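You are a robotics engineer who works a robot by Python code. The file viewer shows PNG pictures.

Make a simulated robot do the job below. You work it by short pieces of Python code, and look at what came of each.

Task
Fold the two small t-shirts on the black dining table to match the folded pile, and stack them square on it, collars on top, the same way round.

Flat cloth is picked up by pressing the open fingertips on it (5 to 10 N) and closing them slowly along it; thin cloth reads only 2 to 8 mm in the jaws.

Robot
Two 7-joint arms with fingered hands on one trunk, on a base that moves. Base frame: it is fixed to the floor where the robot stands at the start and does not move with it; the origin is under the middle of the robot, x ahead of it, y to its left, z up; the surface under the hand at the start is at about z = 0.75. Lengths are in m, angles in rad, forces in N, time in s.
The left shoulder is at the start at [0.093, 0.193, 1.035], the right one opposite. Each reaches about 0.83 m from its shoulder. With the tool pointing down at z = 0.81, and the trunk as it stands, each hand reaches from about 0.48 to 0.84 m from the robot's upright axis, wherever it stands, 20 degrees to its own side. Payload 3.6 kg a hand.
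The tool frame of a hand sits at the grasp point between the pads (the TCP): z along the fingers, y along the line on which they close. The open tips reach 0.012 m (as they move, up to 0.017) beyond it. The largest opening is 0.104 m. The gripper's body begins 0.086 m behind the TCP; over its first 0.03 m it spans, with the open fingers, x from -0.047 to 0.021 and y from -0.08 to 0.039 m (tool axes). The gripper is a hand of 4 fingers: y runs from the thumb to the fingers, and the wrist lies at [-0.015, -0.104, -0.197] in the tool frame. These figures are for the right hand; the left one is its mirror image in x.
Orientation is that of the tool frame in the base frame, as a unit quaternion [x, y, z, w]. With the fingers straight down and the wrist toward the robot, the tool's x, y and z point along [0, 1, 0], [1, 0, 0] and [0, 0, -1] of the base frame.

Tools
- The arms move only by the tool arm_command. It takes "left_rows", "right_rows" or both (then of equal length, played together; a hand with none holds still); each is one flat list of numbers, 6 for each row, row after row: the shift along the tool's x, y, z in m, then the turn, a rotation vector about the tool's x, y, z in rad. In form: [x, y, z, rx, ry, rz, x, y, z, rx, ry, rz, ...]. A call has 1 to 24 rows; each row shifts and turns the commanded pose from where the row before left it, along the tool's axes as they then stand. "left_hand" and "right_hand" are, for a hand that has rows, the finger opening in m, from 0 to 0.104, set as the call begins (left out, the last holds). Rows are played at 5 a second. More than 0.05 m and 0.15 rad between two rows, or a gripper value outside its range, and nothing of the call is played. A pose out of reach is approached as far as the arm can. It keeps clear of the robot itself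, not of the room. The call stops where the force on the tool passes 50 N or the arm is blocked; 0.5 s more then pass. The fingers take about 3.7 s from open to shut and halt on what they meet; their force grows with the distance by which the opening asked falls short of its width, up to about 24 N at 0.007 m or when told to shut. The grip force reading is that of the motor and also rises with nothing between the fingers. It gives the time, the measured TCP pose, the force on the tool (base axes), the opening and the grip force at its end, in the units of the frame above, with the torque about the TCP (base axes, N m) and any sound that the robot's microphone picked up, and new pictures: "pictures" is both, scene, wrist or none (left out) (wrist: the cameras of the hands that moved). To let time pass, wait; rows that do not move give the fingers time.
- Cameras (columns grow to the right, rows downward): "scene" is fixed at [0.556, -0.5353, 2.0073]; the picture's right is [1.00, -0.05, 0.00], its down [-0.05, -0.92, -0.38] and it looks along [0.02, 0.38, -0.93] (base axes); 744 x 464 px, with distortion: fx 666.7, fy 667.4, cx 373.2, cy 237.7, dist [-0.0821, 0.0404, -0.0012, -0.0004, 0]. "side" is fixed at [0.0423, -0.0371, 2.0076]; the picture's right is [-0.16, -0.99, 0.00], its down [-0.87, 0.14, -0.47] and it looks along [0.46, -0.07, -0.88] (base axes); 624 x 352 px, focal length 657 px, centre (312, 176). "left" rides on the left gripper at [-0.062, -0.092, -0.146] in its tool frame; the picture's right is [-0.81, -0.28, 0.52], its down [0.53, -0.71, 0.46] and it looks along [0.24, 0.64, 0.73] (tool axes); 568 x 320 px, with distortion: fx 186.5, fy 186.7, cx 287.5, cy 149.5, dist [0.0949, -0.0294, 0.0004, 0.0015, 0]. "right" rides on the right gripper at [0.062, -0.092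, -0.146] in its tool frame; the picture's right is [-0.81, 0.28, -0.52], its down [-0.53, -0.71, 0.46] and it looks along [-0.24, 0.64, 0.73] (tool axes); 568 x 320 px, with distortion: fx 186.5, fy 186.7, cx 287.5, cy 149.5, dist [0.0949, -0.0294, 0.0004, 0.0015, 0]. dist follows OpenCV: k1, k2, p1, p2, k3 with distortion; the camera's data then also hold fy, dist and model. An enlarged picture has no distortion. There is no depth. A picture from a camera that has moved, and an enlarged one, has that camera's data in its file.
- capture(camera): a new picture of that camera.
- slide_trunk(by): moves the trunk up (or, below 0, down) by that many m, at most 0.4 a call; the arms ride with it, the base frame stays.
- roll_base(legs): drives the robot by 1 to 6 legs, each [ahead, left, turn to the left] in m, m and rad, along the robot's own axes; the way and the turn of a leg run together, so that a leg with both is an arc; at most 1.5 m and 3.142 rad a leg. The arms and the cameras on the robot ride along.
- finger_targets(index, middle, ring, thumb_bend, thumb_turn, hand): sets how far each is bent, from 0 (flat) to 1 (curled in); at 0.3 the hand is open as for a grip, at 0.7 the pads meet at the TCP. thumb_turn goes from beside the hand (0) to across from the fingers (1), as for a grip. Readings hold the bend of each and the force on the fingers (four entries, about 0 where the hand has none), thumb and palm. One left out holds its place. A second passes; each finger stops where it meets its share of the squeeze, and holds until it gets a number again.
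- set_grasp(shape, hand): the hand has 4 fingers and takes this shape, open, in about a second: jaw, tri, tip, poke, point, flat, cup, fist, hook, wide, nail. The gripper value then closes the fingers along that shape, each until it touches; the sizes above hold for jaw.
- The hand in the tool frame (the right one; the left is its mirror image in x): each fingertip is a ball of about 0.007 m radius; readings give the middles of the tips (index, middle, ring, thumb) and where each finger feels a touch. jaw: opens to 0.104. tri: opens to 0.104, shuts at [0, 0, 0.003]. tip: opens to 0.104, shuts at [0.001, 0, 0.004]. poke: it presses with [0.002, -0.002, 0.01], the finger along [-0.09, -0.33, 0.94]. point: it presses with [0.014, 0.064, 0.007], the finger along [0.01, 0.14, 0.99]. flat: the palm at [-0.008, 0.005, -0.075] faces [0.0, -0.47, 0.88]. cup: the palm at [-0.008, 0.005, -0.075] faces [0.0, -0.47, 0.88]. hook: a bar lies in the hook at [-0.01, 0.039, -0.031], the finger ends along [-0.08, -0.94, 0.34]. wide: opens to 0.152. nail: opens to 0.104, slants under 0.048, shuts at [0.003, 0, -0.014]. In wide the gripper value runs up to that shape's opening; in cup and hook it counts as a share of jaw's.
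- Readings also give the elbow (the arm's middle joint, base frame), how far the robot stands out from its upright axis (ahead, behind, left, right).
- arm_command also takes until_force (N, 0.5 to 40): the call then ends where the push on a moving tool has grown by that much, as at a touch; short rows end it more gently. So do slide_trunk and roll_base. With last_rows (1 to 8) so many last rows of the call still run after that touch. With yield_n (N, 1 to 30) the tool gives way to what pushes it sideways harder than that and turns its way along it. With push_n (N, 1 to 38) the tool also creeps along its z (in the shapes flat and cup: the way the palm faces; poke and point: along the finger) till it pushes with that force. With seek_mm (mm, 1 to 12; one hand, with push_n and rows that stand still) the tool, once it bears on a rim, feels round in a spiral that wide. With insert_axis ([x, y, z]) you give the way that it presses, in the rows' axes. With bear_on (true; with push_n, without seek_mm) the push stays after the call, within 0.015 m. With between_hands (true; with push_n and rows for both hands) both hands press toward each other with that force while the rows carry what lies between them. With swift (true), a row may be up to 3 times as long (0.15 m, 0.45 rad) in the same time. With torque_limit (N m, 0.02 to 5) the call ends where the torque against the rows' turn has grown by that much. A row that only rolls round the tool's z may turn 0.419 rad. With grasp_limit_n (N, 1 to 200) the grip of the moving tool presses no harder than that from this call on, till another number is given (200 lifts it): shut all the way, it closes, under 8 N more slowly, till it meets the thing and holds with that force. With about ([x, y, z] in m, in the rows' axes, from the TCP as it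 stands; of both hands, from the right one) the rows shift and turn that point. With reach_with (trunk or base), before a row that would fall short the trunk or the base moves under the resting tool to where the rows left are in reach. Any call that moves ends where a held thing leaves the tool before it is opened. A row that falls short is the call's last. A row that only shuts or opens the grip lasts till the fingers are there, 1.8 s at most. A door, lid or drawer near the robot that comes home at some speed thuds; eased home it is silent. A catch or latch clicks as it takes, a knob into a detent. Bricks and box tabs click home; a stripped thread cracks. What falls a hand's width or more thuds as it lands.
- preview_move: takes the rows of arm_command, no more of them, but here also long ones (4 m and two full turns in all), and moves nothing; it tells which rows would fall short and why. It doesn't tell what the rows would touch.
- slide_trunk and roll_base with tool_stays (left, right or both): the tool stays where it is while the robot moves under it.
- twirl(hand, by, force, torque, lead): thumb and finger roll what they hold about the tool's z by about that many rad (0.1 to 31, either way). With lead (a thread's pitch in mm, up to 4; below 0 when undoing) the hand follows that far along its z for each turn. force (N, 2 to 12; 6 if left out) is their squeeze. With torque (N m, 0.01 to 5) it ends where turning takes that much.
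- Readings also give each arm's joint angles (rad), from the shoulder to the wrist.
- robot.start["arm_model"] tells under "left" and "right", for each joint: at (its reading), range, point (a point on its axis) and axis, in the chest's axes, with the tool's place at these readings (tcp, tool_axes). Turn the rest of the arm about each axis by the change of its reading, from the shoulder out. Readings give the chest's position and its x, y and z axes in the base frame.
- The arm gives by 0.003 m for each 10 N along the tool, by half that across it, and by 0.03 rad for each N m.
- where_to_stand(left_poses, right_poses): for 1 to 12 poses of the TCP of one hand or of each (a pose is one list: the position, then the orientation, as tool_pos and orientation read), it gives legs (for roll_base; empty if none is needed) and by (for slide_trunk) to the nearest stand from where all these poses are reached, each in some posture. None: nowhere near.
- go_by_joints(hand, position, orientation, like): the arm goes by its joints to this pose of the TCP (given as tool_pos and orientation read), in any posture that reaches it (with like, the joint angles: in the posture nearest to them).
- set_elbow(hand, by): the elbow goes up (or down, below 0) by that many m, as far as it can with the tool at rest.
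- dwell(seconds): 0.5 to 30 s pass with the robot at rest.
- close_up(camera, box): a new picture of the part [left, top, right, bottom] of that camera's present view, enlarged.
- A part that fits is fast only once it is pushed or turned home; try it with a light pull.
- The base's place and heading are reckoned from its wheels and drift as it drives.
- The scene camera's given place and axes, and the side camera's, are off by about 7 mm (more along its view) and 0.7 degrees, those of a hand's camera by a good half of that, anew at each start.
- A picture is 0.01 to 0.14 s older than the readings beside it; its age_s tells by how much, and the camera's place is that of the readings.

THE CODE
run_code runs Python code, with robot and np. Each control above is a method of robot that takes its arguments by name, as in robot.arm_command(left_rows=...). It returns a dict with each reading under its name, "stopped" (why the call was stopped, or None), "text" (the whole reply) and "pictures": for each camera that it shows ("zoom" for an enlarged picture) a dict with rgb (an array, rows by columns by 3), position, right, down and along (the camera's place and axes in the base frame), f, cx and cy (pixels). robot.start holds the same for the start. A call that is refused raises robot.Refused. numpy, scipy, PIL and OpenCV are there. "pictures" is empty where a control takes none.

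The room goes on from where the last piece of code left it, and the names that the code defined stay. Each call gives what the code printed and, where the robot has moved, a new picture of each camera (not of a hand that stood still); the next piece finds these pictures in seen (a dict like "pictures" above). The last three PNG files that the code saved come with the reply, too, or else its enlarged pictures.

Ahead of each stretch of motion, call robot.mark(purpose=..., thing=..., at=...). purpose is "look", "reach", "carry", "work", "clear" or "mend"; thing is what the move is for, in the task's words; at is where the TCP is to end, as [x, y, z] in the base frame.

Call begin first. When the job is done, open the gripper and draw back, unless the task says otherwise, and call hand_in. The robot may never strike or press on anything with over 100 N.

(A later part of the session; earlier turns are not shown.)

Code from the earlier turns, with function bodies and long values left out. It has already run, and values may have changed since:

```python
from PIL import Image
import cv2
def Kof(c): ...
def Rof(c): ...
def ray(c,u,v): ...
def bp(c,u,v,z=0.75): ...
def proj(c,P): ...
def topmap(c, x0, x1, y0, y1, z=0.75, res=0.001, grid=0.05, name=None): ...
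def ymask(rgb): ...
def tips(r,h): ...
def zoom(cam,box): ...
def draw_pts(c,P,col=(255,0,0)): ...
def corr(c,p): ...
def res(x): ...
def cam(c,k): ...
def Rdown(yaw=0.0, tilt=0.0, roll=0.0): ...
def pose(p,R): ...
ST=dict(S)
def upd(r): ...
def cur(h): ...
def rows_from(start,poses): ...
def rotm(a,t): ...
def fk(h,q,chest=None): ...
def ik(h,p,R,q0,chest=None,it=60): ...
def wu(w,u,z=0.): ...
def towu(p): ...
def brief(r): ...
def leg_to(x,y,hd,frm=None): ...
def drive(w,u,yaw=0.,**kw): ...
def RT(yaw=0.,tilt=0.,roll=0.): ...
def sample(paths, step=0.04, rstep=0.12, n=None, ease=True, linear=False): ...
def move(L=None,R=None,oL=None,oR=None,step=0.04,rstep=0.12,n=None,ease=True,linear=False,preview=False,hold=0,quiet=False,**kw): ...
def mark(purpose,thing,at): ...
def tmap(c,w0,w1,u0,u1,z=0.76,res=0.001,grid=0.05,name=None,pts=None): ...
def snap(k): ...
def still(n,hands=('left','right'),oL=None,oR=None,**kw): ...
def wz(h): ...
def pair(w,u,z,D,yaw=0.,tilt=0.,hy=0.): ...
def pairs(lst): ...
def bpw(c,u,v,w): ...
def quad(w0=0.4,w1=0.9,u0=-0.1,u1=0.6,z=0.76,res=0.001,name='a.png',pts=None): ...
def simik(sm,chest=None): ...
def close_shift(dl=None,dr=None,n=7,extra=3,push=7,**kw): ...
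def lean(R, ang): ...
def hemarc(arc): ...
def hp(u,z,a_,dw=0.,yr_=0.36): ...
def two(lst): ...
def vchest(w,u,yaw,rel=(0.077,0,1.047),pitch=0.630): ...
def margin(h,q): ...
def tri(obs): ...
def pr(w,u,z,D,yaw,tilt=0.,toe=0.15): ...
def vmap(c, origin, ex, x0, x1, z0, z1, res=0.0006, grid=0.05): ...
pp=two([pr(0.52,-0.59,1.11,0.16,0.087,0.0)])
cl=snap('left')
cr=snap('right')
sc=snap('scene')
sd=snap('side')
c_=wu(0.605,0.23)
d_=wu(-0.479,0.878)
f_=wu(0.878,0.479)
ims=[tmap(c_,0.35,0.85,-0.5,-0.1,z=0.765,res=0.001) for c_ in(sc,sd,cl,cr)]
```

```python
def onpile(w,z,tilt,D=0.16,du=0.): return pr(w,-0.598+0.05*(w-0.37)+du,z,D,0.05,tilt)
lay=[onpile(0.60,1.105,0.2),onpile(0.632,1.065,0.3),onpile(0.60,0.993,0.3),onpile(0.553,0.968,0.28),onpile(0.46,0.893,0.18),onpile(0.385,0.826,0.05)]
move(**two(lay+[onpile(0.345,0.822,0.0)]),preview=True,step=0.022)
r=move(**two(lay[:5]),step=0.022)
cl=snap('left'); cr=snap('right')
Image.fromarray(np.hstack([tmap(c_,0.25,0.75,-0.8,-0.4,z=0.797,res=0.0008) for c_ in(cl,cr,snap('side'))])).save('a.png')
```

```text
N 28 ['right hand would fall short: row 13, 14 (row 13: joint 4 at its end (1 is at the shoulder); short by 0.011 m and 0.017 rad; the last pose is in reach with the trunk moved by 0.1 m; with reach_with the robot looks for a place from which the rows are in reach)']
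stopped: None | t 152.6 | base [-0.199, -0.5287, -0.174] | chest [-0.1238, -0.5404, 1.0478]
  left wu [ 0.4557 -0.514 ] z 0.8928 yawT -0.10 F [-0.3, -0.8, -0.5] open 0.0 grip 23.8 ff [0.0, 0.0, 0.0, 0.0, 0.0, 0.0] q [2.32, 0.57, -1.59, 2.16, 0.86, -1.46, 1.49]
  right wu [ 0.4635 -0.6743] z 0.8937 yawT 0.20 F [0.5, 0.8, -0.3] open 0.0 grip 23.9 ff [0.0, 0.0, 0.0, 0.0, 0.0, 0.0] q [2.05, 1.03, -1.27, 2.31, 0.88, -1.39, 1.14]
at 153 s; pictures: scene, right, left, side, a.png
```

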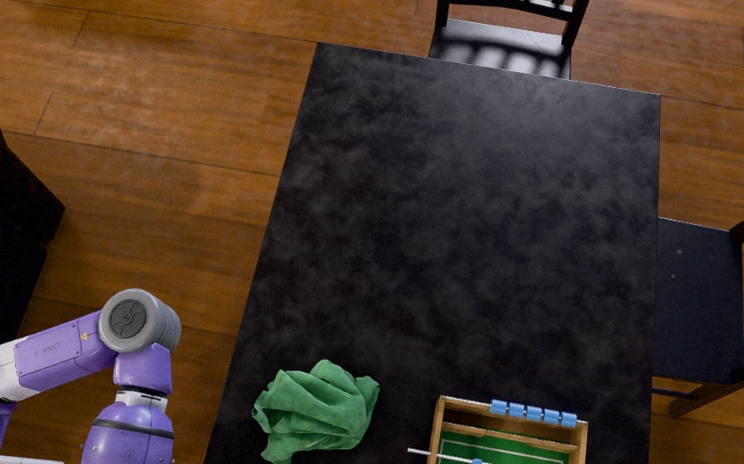

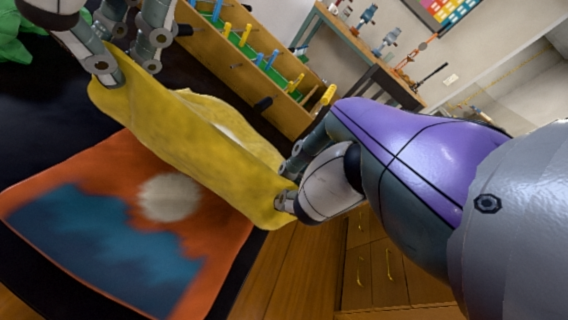

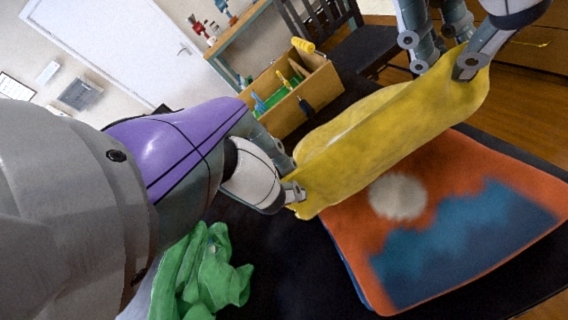

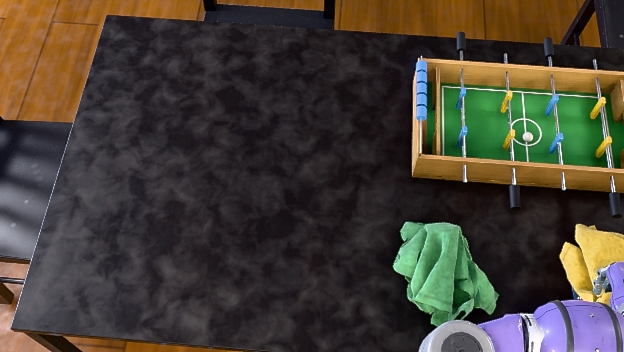

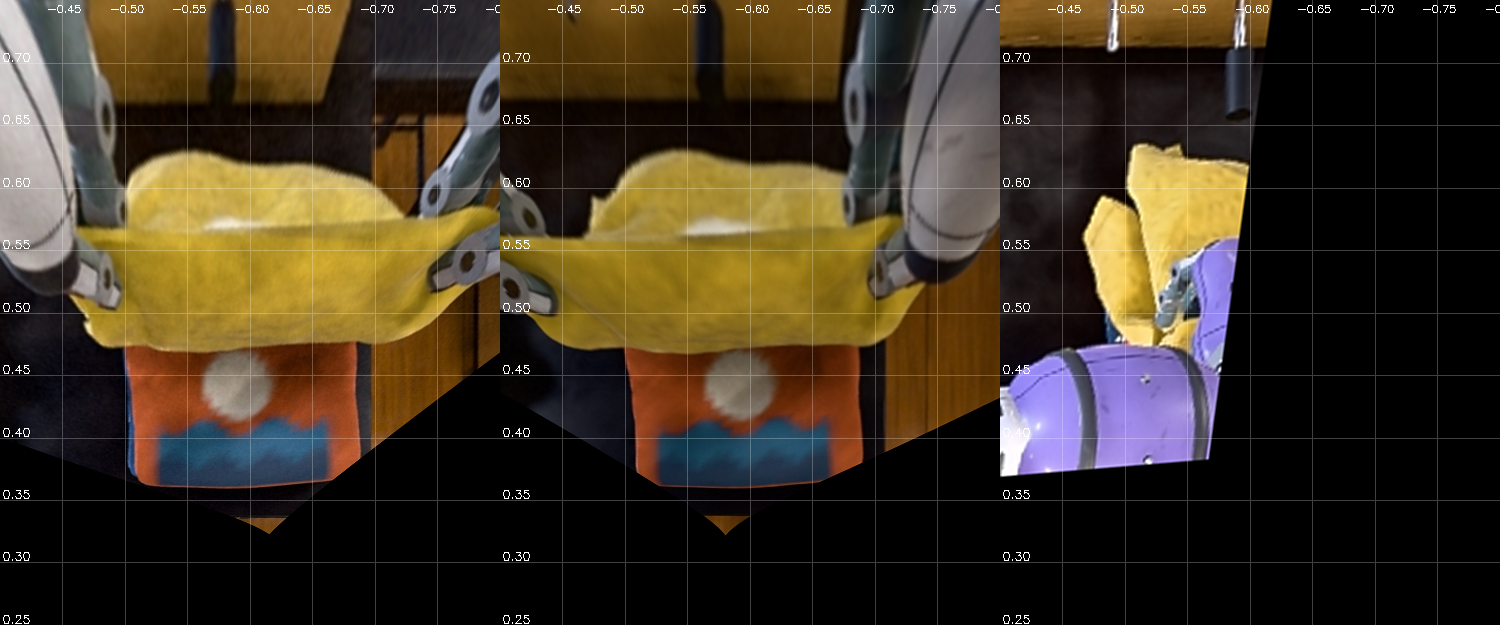

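```python
z=cam(zoom('side',[520,200,624,310]),'side'); Image.fromarray(cv2.resize(z['rgb'],None,fx=1.6,fy=1.6)).save('a.png')
Image.fromarray(np.hstack([zoom('left',[260,40,520,240])['rgb'],zoom('right',[60,40,320,240])['rgb']])).save('b.png')
```

```text
at 153 s; pictures: a.png, b.png
```

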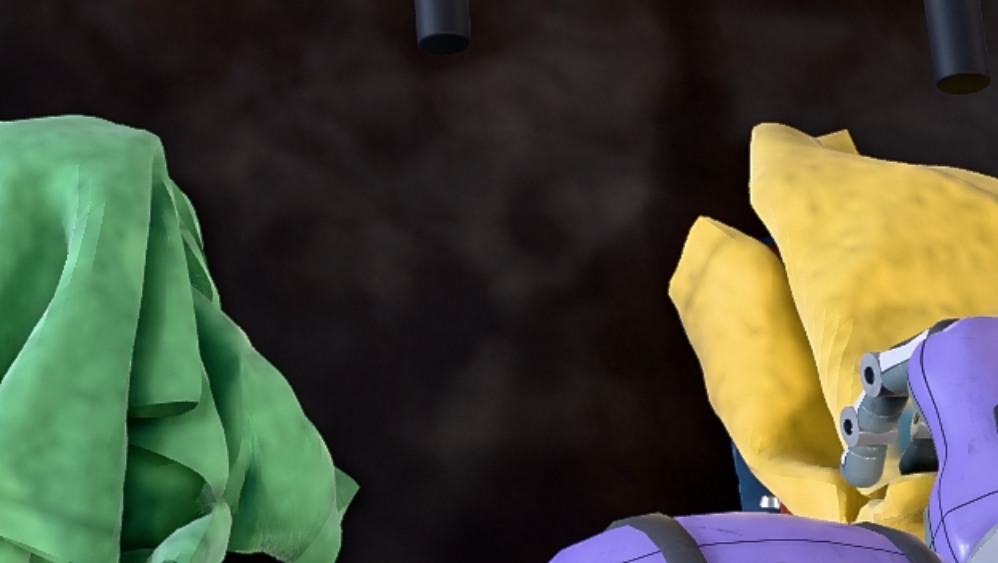

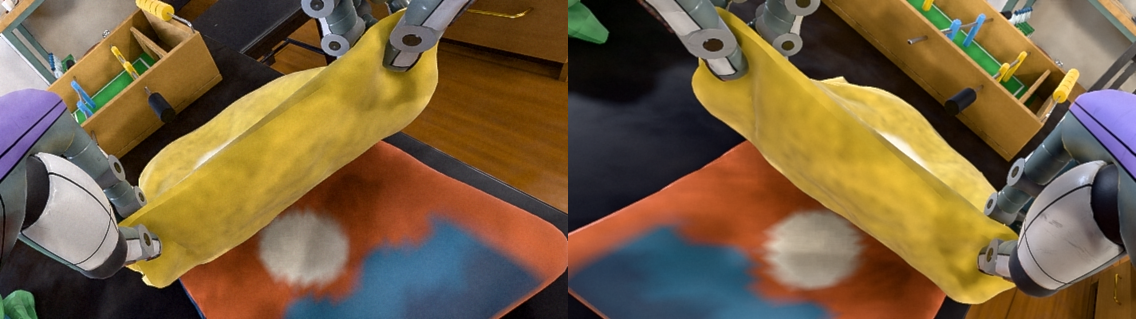

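```python
pp=two([onpile(0.415,0.862,0.08,du=-0.004),onpile(0.372,0.828,-0.05,du=-0.004)])
move(**pp,preview=True,step=0.016)
r=move(**pp,step=0.016)
cl=snap('left'); cr=snap('right')
Image.fromarray(np.hstack([tmap(c_,0.25,0.75,-0.8,-0.4,z=0.81,res=0.0008) for c_ in(cl,cr,snap('side'))])).save('a.png')
z=cam(zoom('side',[520,200,624,310]),'side'); Image.fromarray(cv2.resize(z['rgb'],None,fx=1.6,fy=1.6)).save('b.png')
```

```text
N 8 ['every row is in reach']
stopped: None | t 155.0 | base [-0.199, -0.5287, -0.174] | chest [-0.1238, -0.5405, 1.0476]
  left wu [ 0.3681 -0.5221] z 0.8287 yawT -0.10 F [-0.1, -0.6, 0.0] open 0.0 grip 24.6 ff [0.1, 0.0, 0.0, 0.1, 0.0, 0.0] q [2.25, 0.54, -1.64, 2.31, 0.98, -1.54, 1.64]
  right wu [ 0.3765 -0.6826] z 0.828 yawT 0.20 F [0.6, 0.7, 0.7] open 0.0 grip 24.1 ff [0.0, 0.0, 0.0, 0.0, 0.1, 0.0] q [1.98, 1.09, -1.35, 2.48, 0.96, -1.47, 1.25]
at 158 s; pictures: scene, right, left, side, a.png, b.png
```

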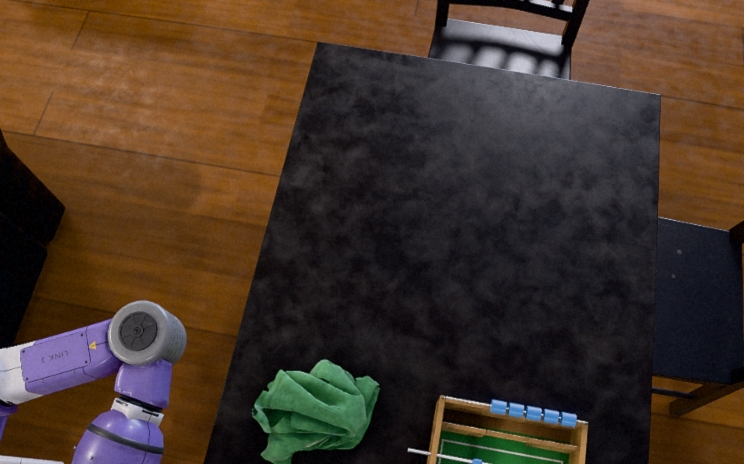

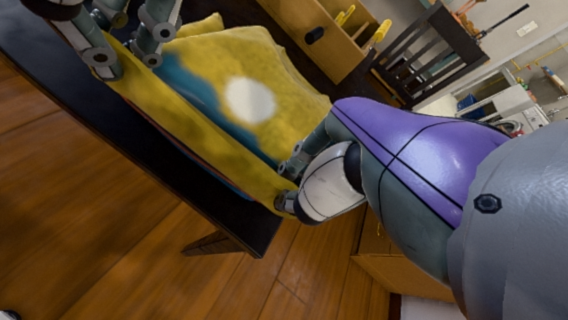

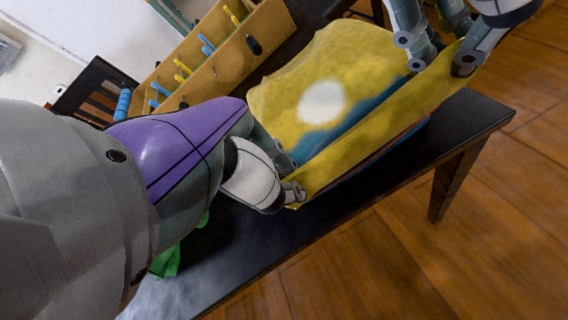

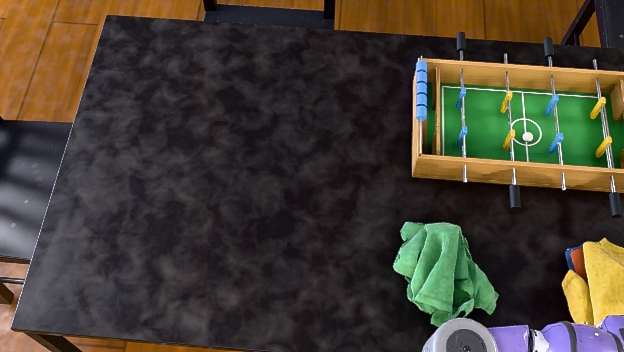

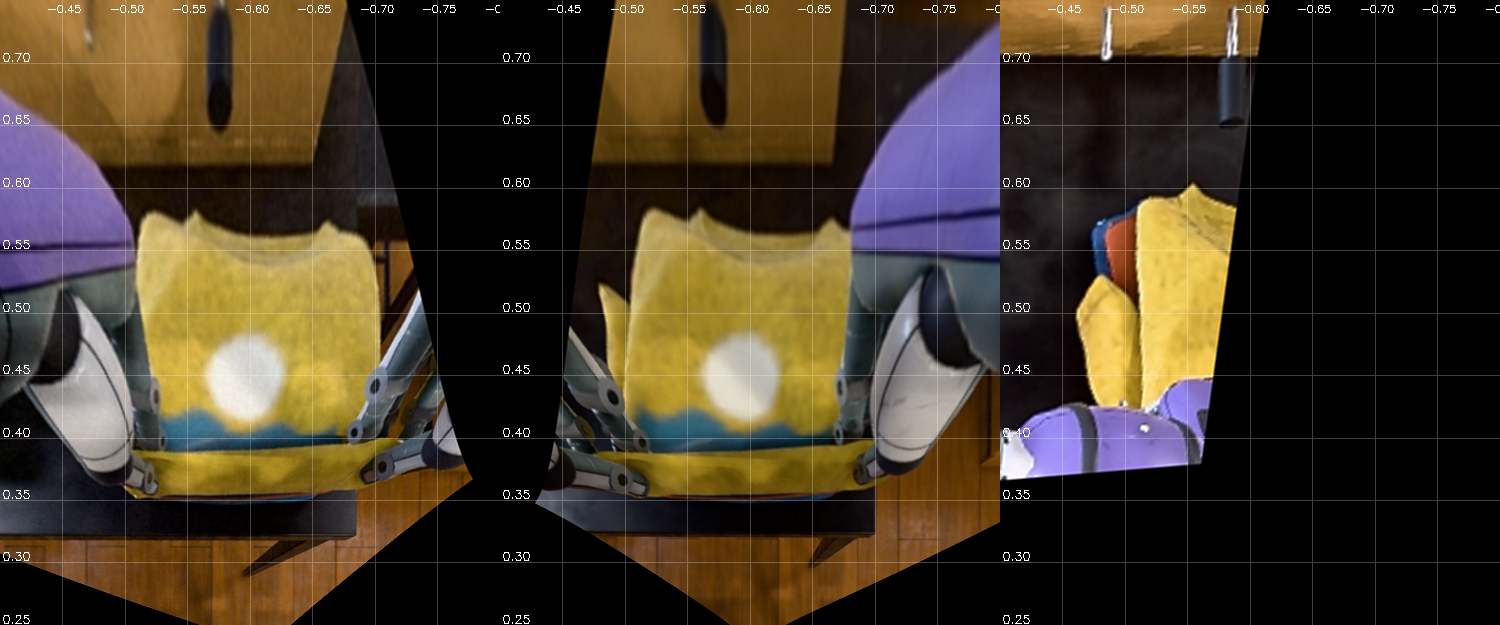

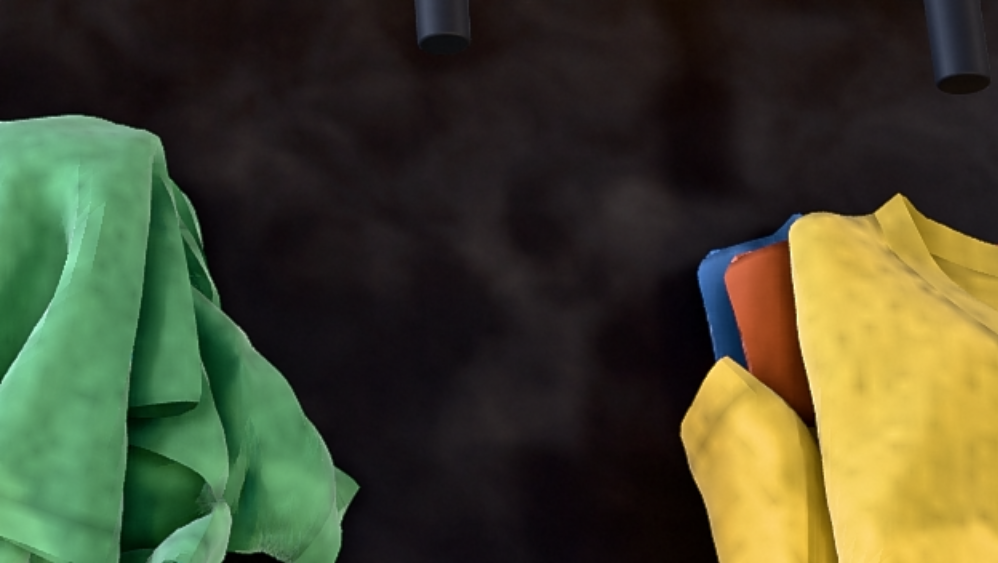

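```python
pL,RL=cur('left'); pR,RR=cur('right')
r=move(L=[(wu(0.355,-0.517,0.824),RT(-0.05,-0.1))],R=[(wu(0.376,-0.676,0.824),RT(0.22,-0.08))],n=3,ease=False,quiet=True)
mark('clear','yellow t-shirt',wu(0.36,-0.5,0.92))
pp=dict(L=[(wu(0.335,-0.517,0.824),RT(-0.03,-0.2))],R=[(wu(0.354,-0.679,0.824),RT(0.2,-0.2))])
move(**pp,preview=True)
r=move(**pp,oL=0.04,oR=0.04,n=7,ease=False,quiet=True)
pp=dict(L=[(wu(0.336,-0.515,0.87),RT(-0.03,-0.2)),(wu(0.42,-0.47,0.93),RT(-0.2,-0.1))],R=[(wu(0.355,-0.68,0.87),RT(0.2,-0.2)),(wu(0.45,-0.70,0.95),RT(0.2,-0.1))])
move(**pp,preview=True)
r=move(**pp,step=0.03)
def pileviews(z=0.81,name='a.png'):
    cl=snap('left'); cr=snap('right')
    Image.fromarray(np.hstack([tmap(c_,0.28,0.70,-0.78,-0.40,z=z,res=0.0008) for c_ in(cl,cr,snap('side'))])).save(name)
pileviews()
```

```text
N 2 ['every row is in reach']
N 6 ['every row is in reach']
stopped: None | t 166.4 | base [-0.199, -0.5287, -0.174] | chest [-0.1241, -0.5404, 1.0496]
  left wu [ 0.4207 -0.4707] z 0.9296 yawT -0.20 F [0.2, -0.2, 0.2] open 0.0416 grip 0.0 ff [0.0, 0.0, 0.1, 0.0, 0.0, 0.1] q [2.36, 0.69, -1.42, 2.09, 1.31, -1.51, 1.14]
  right wu [ 0.45   -0.6997] z 0.9491 yawT 0.20 F [-0.1, 0.3, 0.0] open 0.0409 grip 0.1 ff [0.0, 0.0, 0.0, 0.1, 0.0, 0.0] q [2.22, 0.97, -1.18, 2.08, 1.34, -1.6, 0.92]
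at 166 s; pictures: scene, right, left, side, a.png
```

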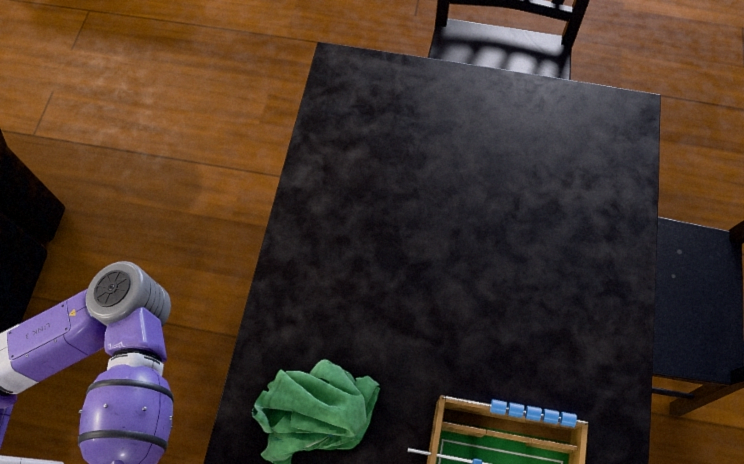

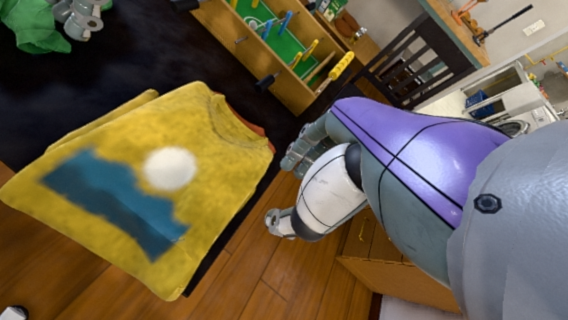

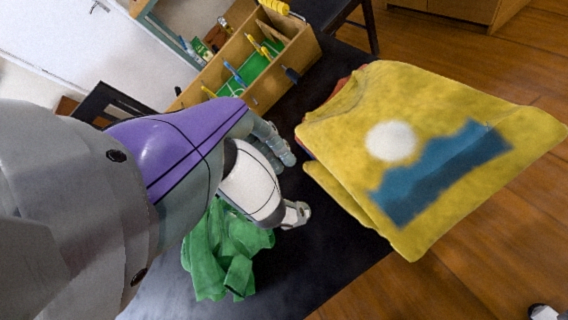

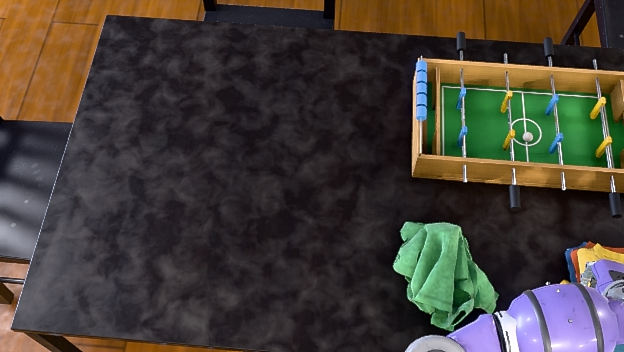

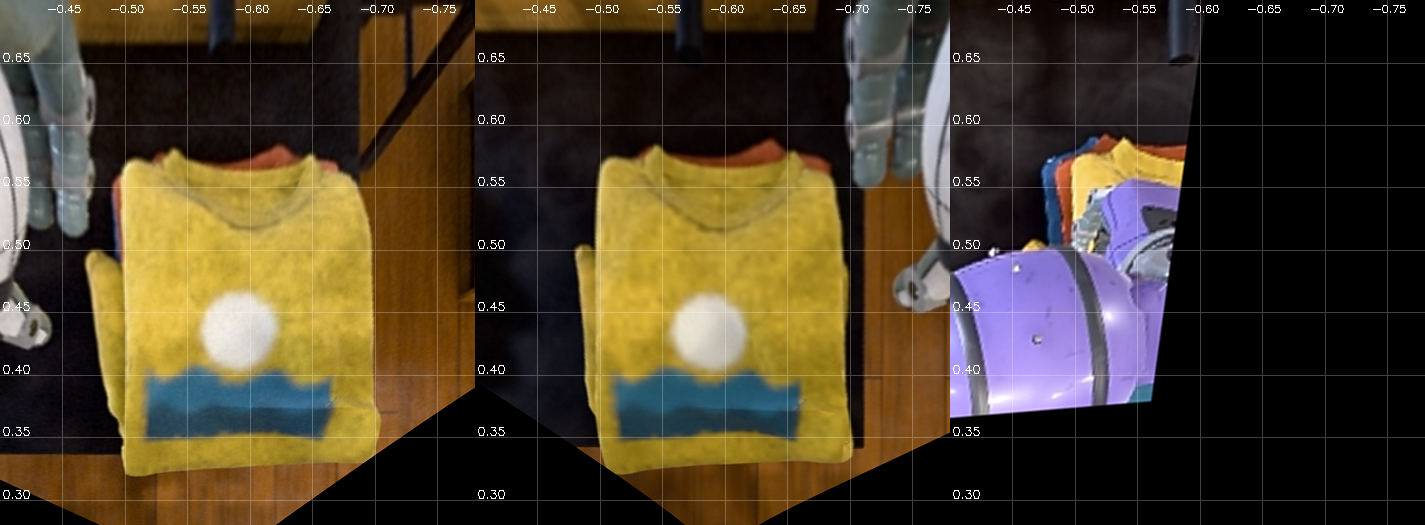

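```python
zl=cam(zoom('left',[268,40,568,280]),'left'); zr=cam(zoom('right',[0,60,300,310]),'right')
def gridpic(c,s=2):
    im=cv2.resize(c['rgb'],None,fx=s,fy=s,interpolation=cv2.INTER_CUBIC)
    for x in range(0,c['rgb'].shape[1],50): cv2.line(im,(x*s,0),(x*s,8),(255,255,255),1); cv2.putText(im,str(x),(x*s+2,20),0,0.4,(255,255,255),1)
    for y in range(0,c['rgb'].shape[0],50): cv2.line(im,(0,y*s),(8,y*s),(255,255,255),1); cv2.putText(im,str(y),(10,y*s+4),0,0.4,(255,255,255),1)
    return im
Image.fromarray(gridpic(zl)).save('a.png'); Image.fromarray(gridpic(zr)).save('b.png')
```

```text
at 166 s; pictures: a.png, b.png
```

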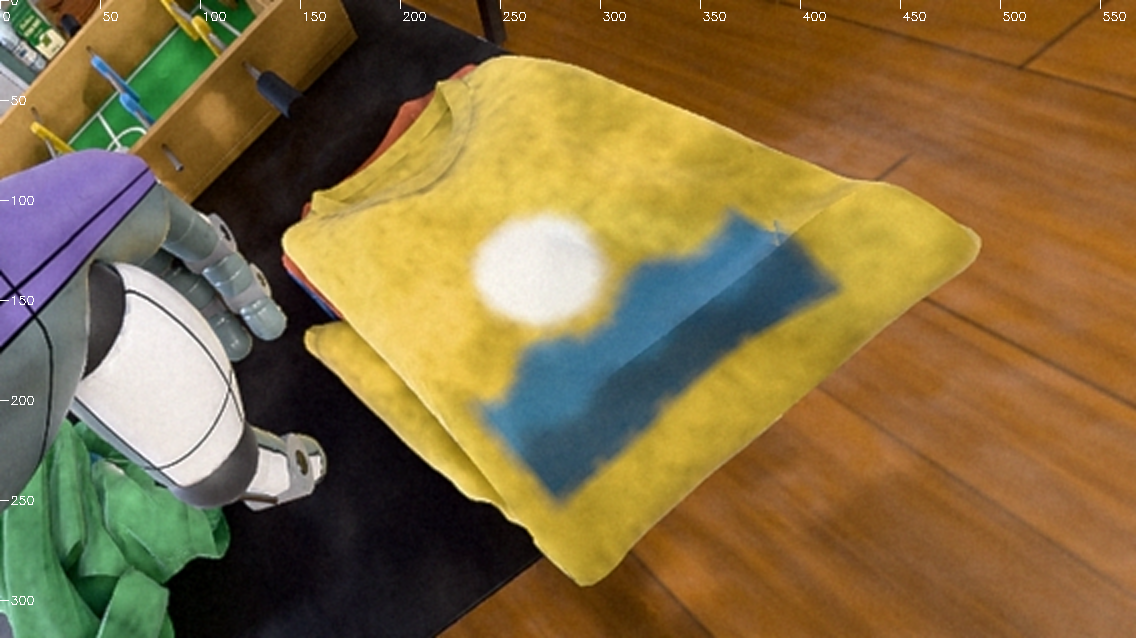

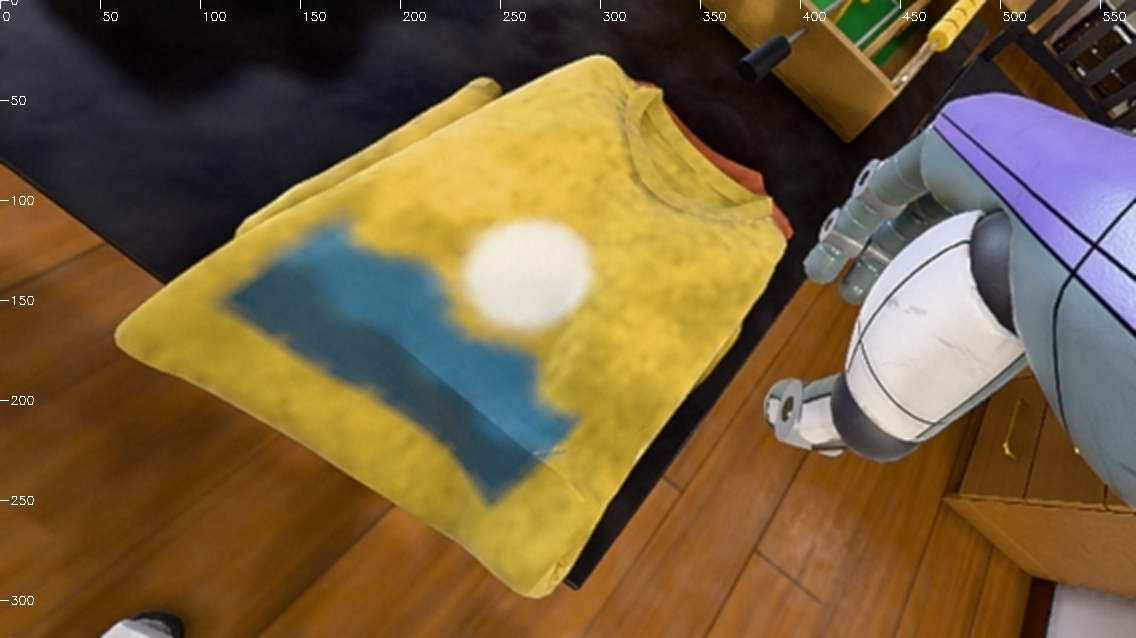

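```python
for n,(a_,b_) in dict(foldL=((588,584),(118,338)),foldR=((979,243),(537,596)),collL=((315,193),(660,90)),collR=((440,82),(772,198)),circ=((539,269),(527,274)),blueL=((560,500),(222,298)),blueR=((838,288),(492,505)),hem=((306,335),(490,80)),shL=((286,232),(600,56)),orangeR=((408,100),(765,178)),neck=((440,178),(660,196))).items():
    print(n,tri([(zl,np.array(a_)/2),(zr,np.array(b_)/2)]))
```

```text
foldL (array([ 0.32  , -0.5023,  0.7956]), array([0.8, 1. ]))
foldR (array([ 0.3327, -0.6984,  0.8065]), array([0.7, 0.5]))
collL (array([ 0.5924, -0.5409,  0.7954]), array([0.6, 0.6]))
collR (array([ 0.5886, -0.6566,  0.795 ]), array([0.9, 0.8]))
circ (array([ 0.4304, -0.5891,  0.8183]), array([0., 0.]))
blueL (array([ 0.3494, -0.5178,  0.813 ]), array([1.3, 1.4]))
blueR (array([ 0.3484, -0.6565,  0.8102]), array([0.2, 0.2]))
hem (array([ 0.5154, -0.4684,  0.7807]), array([0.5, 0.5]))
shL (array([ 0.5663, -0.5066,  0.8147]), array([0., 0.]))
orangeR (array([ 0.6119, -0.6413,  0.7777]), array([0.5, 0.5]))
neck (array([ 0.5227, -0.6009,  0.8026]), array([0.7, 0.6]))
at 166 s; pictures: none, as the robot has not moved
```

```python
yw=np.radians(-99.5)
pp=dict(L=[(wu(0.33,-0.53,0.895),RT(-1.0)),(wu(0.288,-0.60,0.85),RT(yw)),(wu(0.288,-0.603,0.795),RT(yw))])
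sm=move(L=pp['L']+[(wu(0.335,-0.601,0.795),RT(yw))],preview=True); simik(sm)
print(robot.where_to_stand(left_poses=[pose(*pp['L'][-1])])['text'])
```

```text
N 18 ['every row is in reach']
left worst 0.000 min [ 1.86  0.47 -1.4   1.95  1.31 -1.49 -0.4 ] max [ 2.35  0.75 -1.26  2.34  1.59 -1.12  1.1 ]
legs: []
by: 0.0
at 166 s; pictures: scene, side
```

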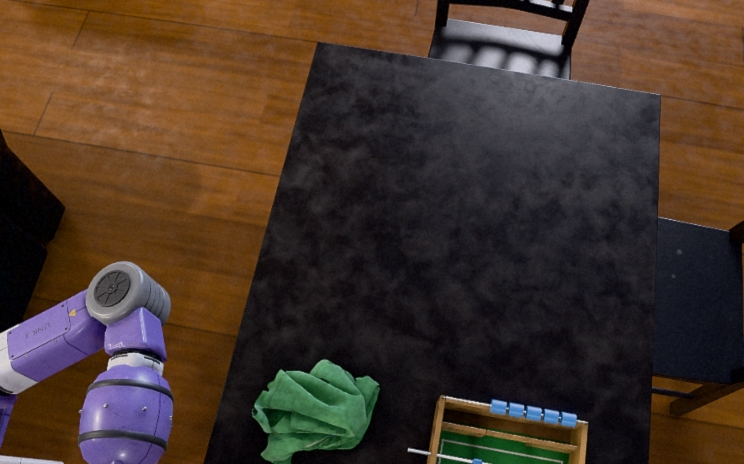

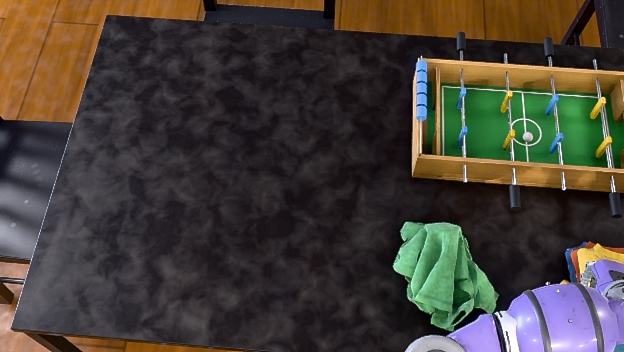

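```python
mark('mend','yellow t-shirt',wu(0.335,-0.601,0.793))
r=move(L=[(wu(0.33,-0.53,0.895),RT(-1.0)),(wu(0.288,-0.60,0.85),RT(yw)),(wu(0.288,-0.603,0.793),RT(yw))],oL=0.104,rstep=0.135)
r=move(L=[(wu(0.333,-0.601,0.793),RT(yw))],step=0.008)
print([np.r_[towu(p),p[2]].round(3) for p in tips(ST,'left')])
pileviews(0.80)
Image.fromarray(gridpic(cam(zoom('right',[0,60,300,310]),'right'))).save('b.png')
```

```text
stopped: None | t 169.8 | base [-0.199, -0.5287, -0.174] | chest [-0.1237, -0.5405, 1.047]
  left wu [ 0.2871 -0.6028] z 0.7931 yawT -1.74 F [0.3, -0.2, 0.0] open 0.099 grip 0.1 ff [0.1, 0.0, 0.0, 0.1, 0.0, 0.1] q [1.99, 0.51, -1.51, 2.13, 1.53, -1.0, -0.23]
  right wu [ 0.4496 -0.6997] z 0.9494 yawT 0.20 F [0.2, 0.0, 0.3] open 0.0409 grip 0.1 ff [0.0, 0.0, 0.0, 0.0, 0.0, 0.1] q [2.23, 0.97, -1.18, 2.08, 1.34, -1.61, 0.93]
stopped: None | t 171.5 | base [-0.199, -0.5287, -0.174] | chest [-0.1237, -0.5405, 1.047]
  left wu [ 0.3328 -0.6012] z 0.7931 yawT -1.74 F [-1.1, 0.1, 0.1] open 0.0987 grip 0.1 ff [0.0, 0.1, 0.0, 0.0, 0.0, 0.0] q [1.99, 0.49, -1.48, 1.96, 1.63, -1.03, -0.4]
  right wu [ 0.4496 -0.6997] z 0.9494 yawT 0.20 F [0.3, 0.2, 0.2] open 0.0409 grip 0.1 ff [0.0, 0.1, 0.0, 0.0, 0.0, 0.0] q [2.23, 0.97, -1.18, 2.08, 1.34, -1.61, 0.93]
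[array([ 0.318, -0.658,  0.79 ]), array([ 0.334, -0.662,  0.79 ]), array([ 0.35 , -0.664,  0.792]), array([ 0.342, -0.542,  0.79 ])]
at 172 s; pictures: scene, left, side, a.png, b.png
```

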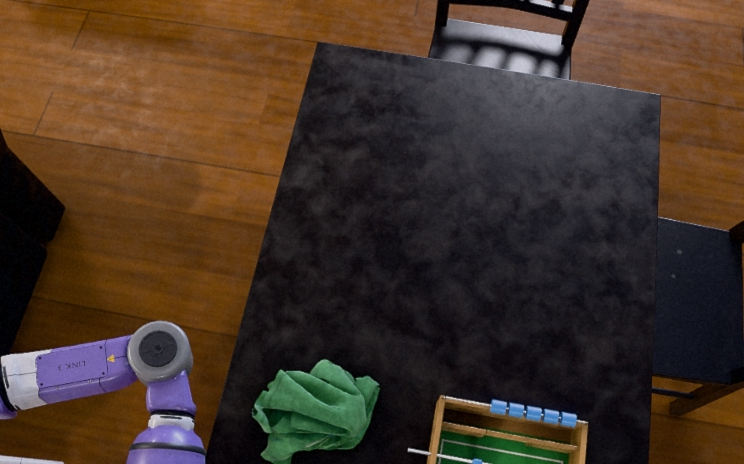

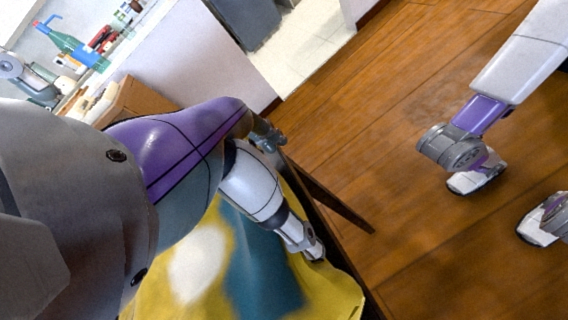

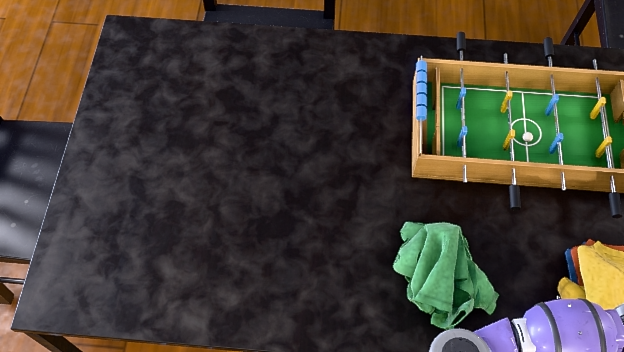

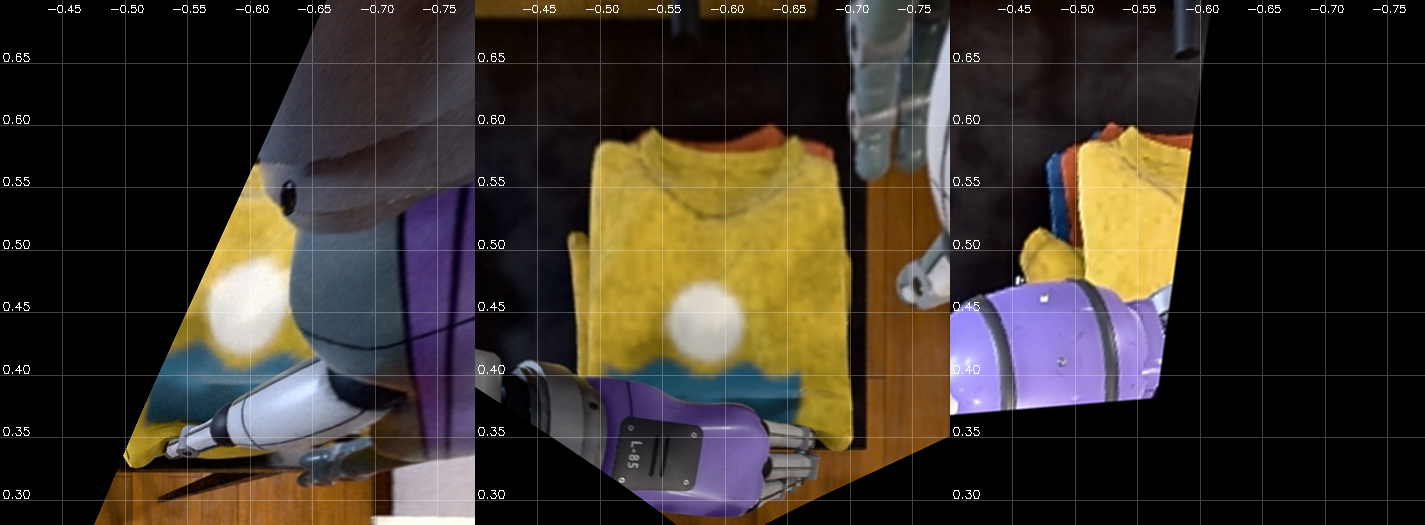

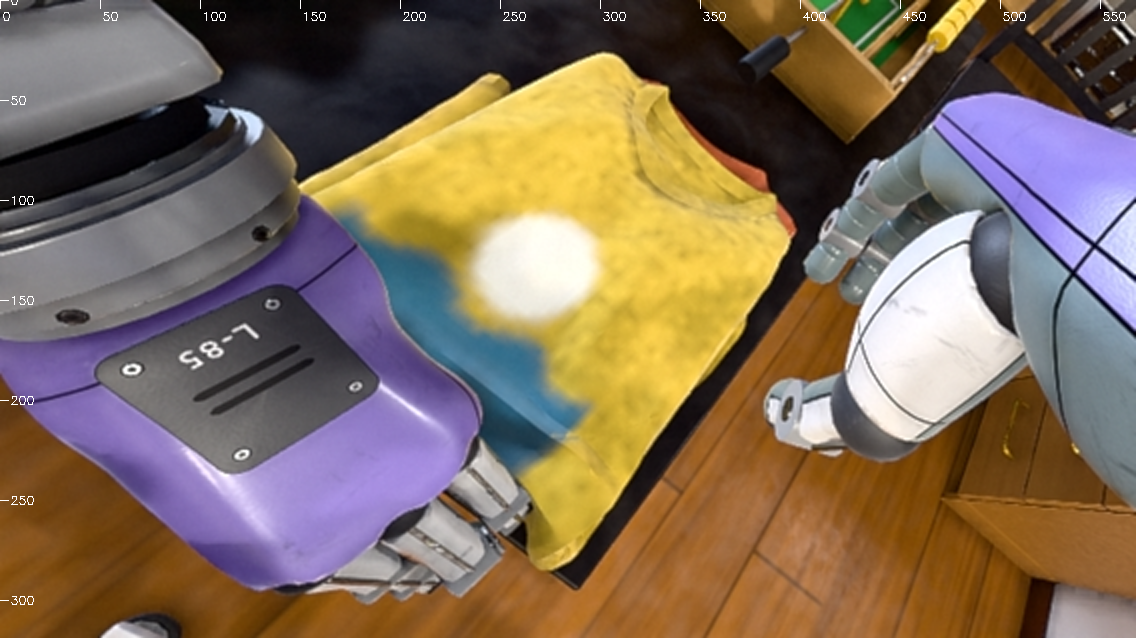

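```python
r=move(L=[(wu(0.340,-0.601,0.802),RT(yw)),(wu(0.352,-0.600,0.806),RT(yw))],step=0.005)
pileviews(0.80)
Image.fromarray(gridpic(cam(zoom('right',[0,60,300,310]),'right'))).save('b.png')
```

```text
stopped: None | t 173.2 | base [-0.199, -0.5287, -0.174] | chest [-0.124, -0.5404, 1.0477]
  left wu [ 0.3519 -0.6001] z 0.8059 yawT -1.74 F [-1.5, 0.1, 0.8] open 0.1036 grip 0.1 ff [0.0, 0.1, 0.1, 0.0, 0.0, 0.1] q [2.02, 0.47, -1.46, 1.89, 1.7, -1.05, -0.46]
  right wu [ 0.4494 -0.6996] z 0.9494 yawT 0.20 F [0.2, 0.1, 0.0] open 0.0409 grip 0.1 ff [0.1, 0.1, 0.0, 0.0, 0.1, 0.0] q [2.23, 0.97, -1.18, 2.08, 1.34, -1.6, 0.93]
at 173 s; pictures: scene, left, side, a.png, b.png
```

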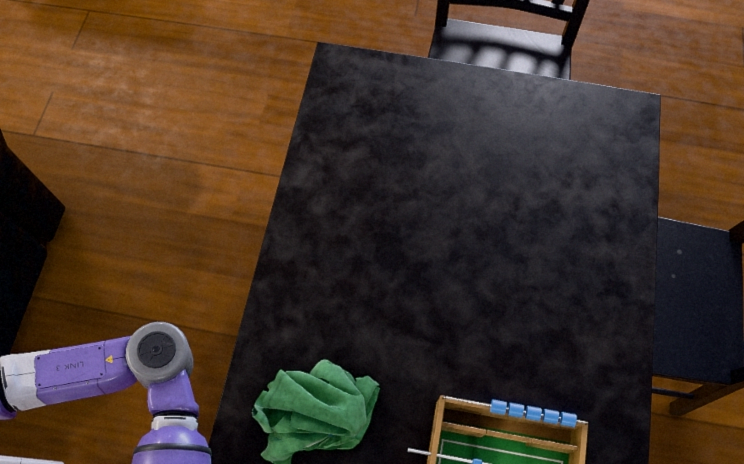

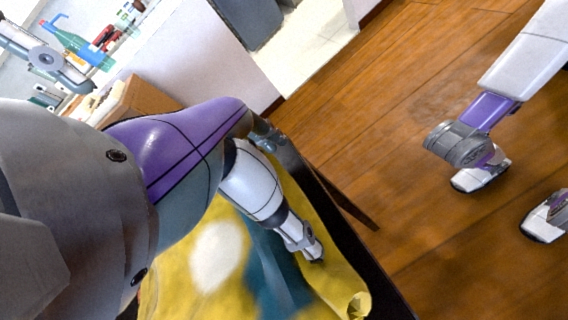

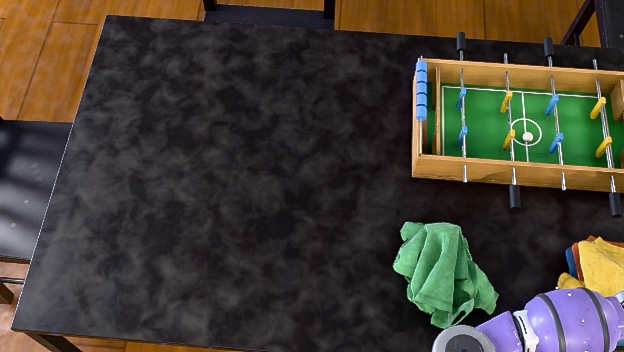

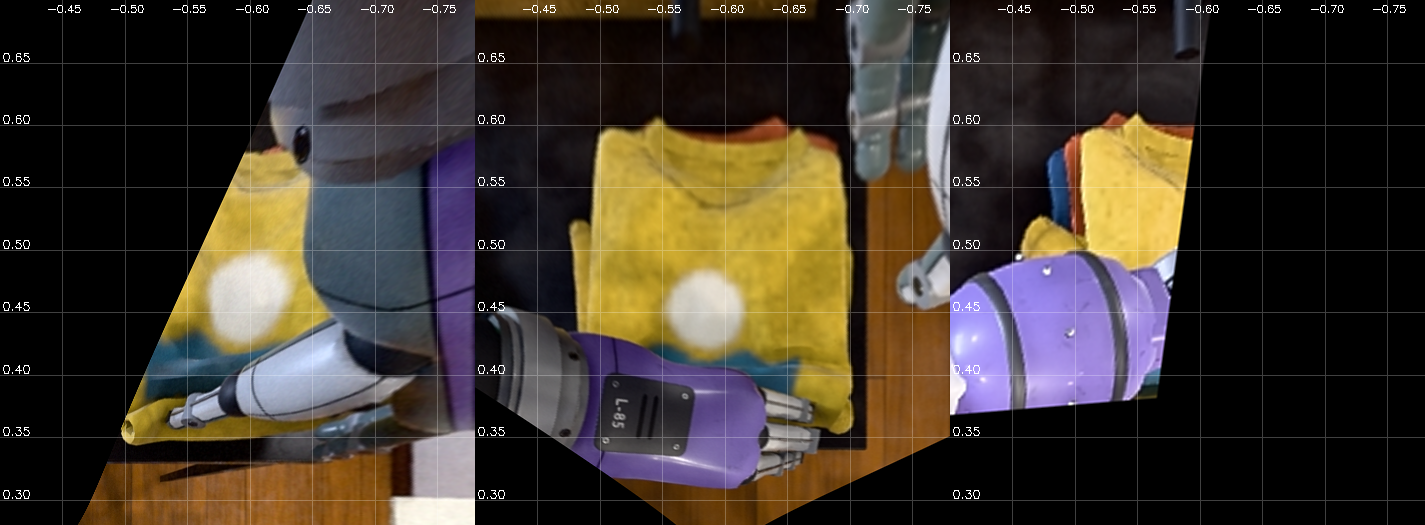

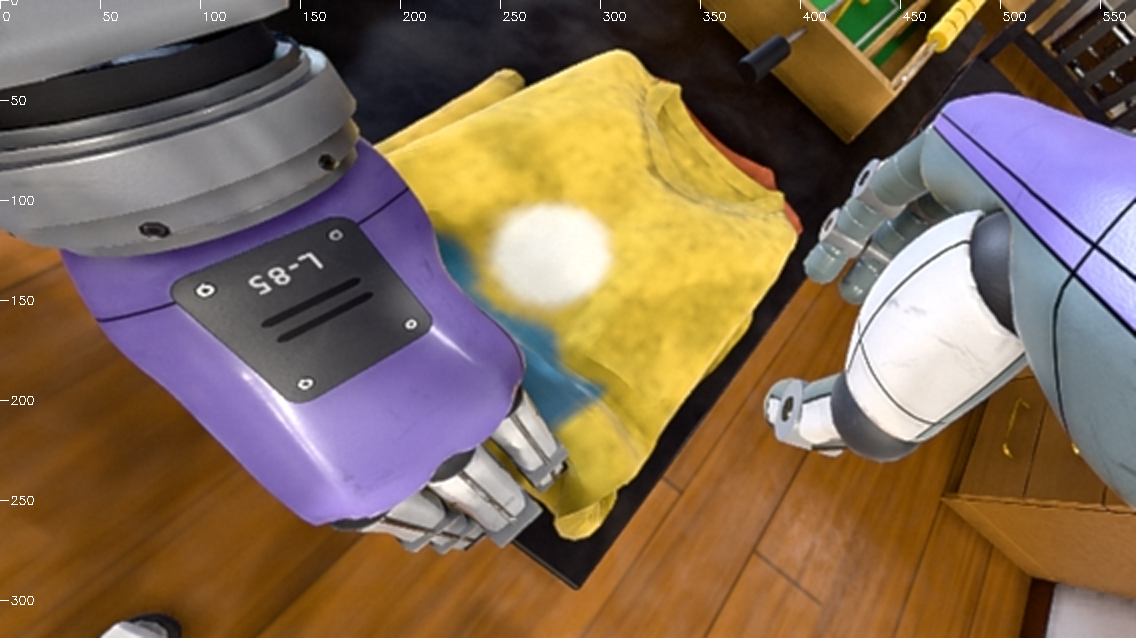

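```python
mark('clear','yellow t-shirt',wu(0.45,-0.42,0.89))
pp=dict(L=[(wu(0.325,-0.600,0.812),RT(yw)),(wu(0.33,-0.56,0.875),RT(-1.3)),(wu(0.45,-0.425,0.89),RT(0.0))])
move(**pp,preview=True)
r=move(**pp,oL=0.04,step=0.03,rstep=0.135)
pileviews(0.795)
zl=cam(zoom('left',[268,40,568,280]),'left'); zr=cam(zoom('right',[0,60,300,310]),'right')
Image.fromarray(np.vstack([gridpic(zl),gridpic(zr)])).save('b.png')
```

```text
N 18 ['every row is in reach']
stopped: None | t 176.9 | base [-0.199, -0.5287, -0.174] | chest [-0.124, -0.5405, 1.0482]
  left wu [ 0.4497 -0.4249] z 0.8909 yawT 0.01 F [-0.3, -0.3, 0.2] open 0.0406 grip 0.0 ff [0.1, 0.0, 0.0, 0.0, 0.0, 0.0] q [2.26, 0.79, -1.46, 2.14, 1.07, -1.49, 1.28]
  right wu [ 0.4496 -0.6997] z 0.9494 yawT 0.20 F [0.2, 0.3, 0.0] open 0.0409 grip 0.0 ff [0.0, 0.1, 0.1, 0.1, 0.0, 0.0] q [2.22, 0.97, -1.18, 2.08, 1.34, -1.6, 0.93]
at 177 s; pictures: scene, left, side, a.png, b.png
```

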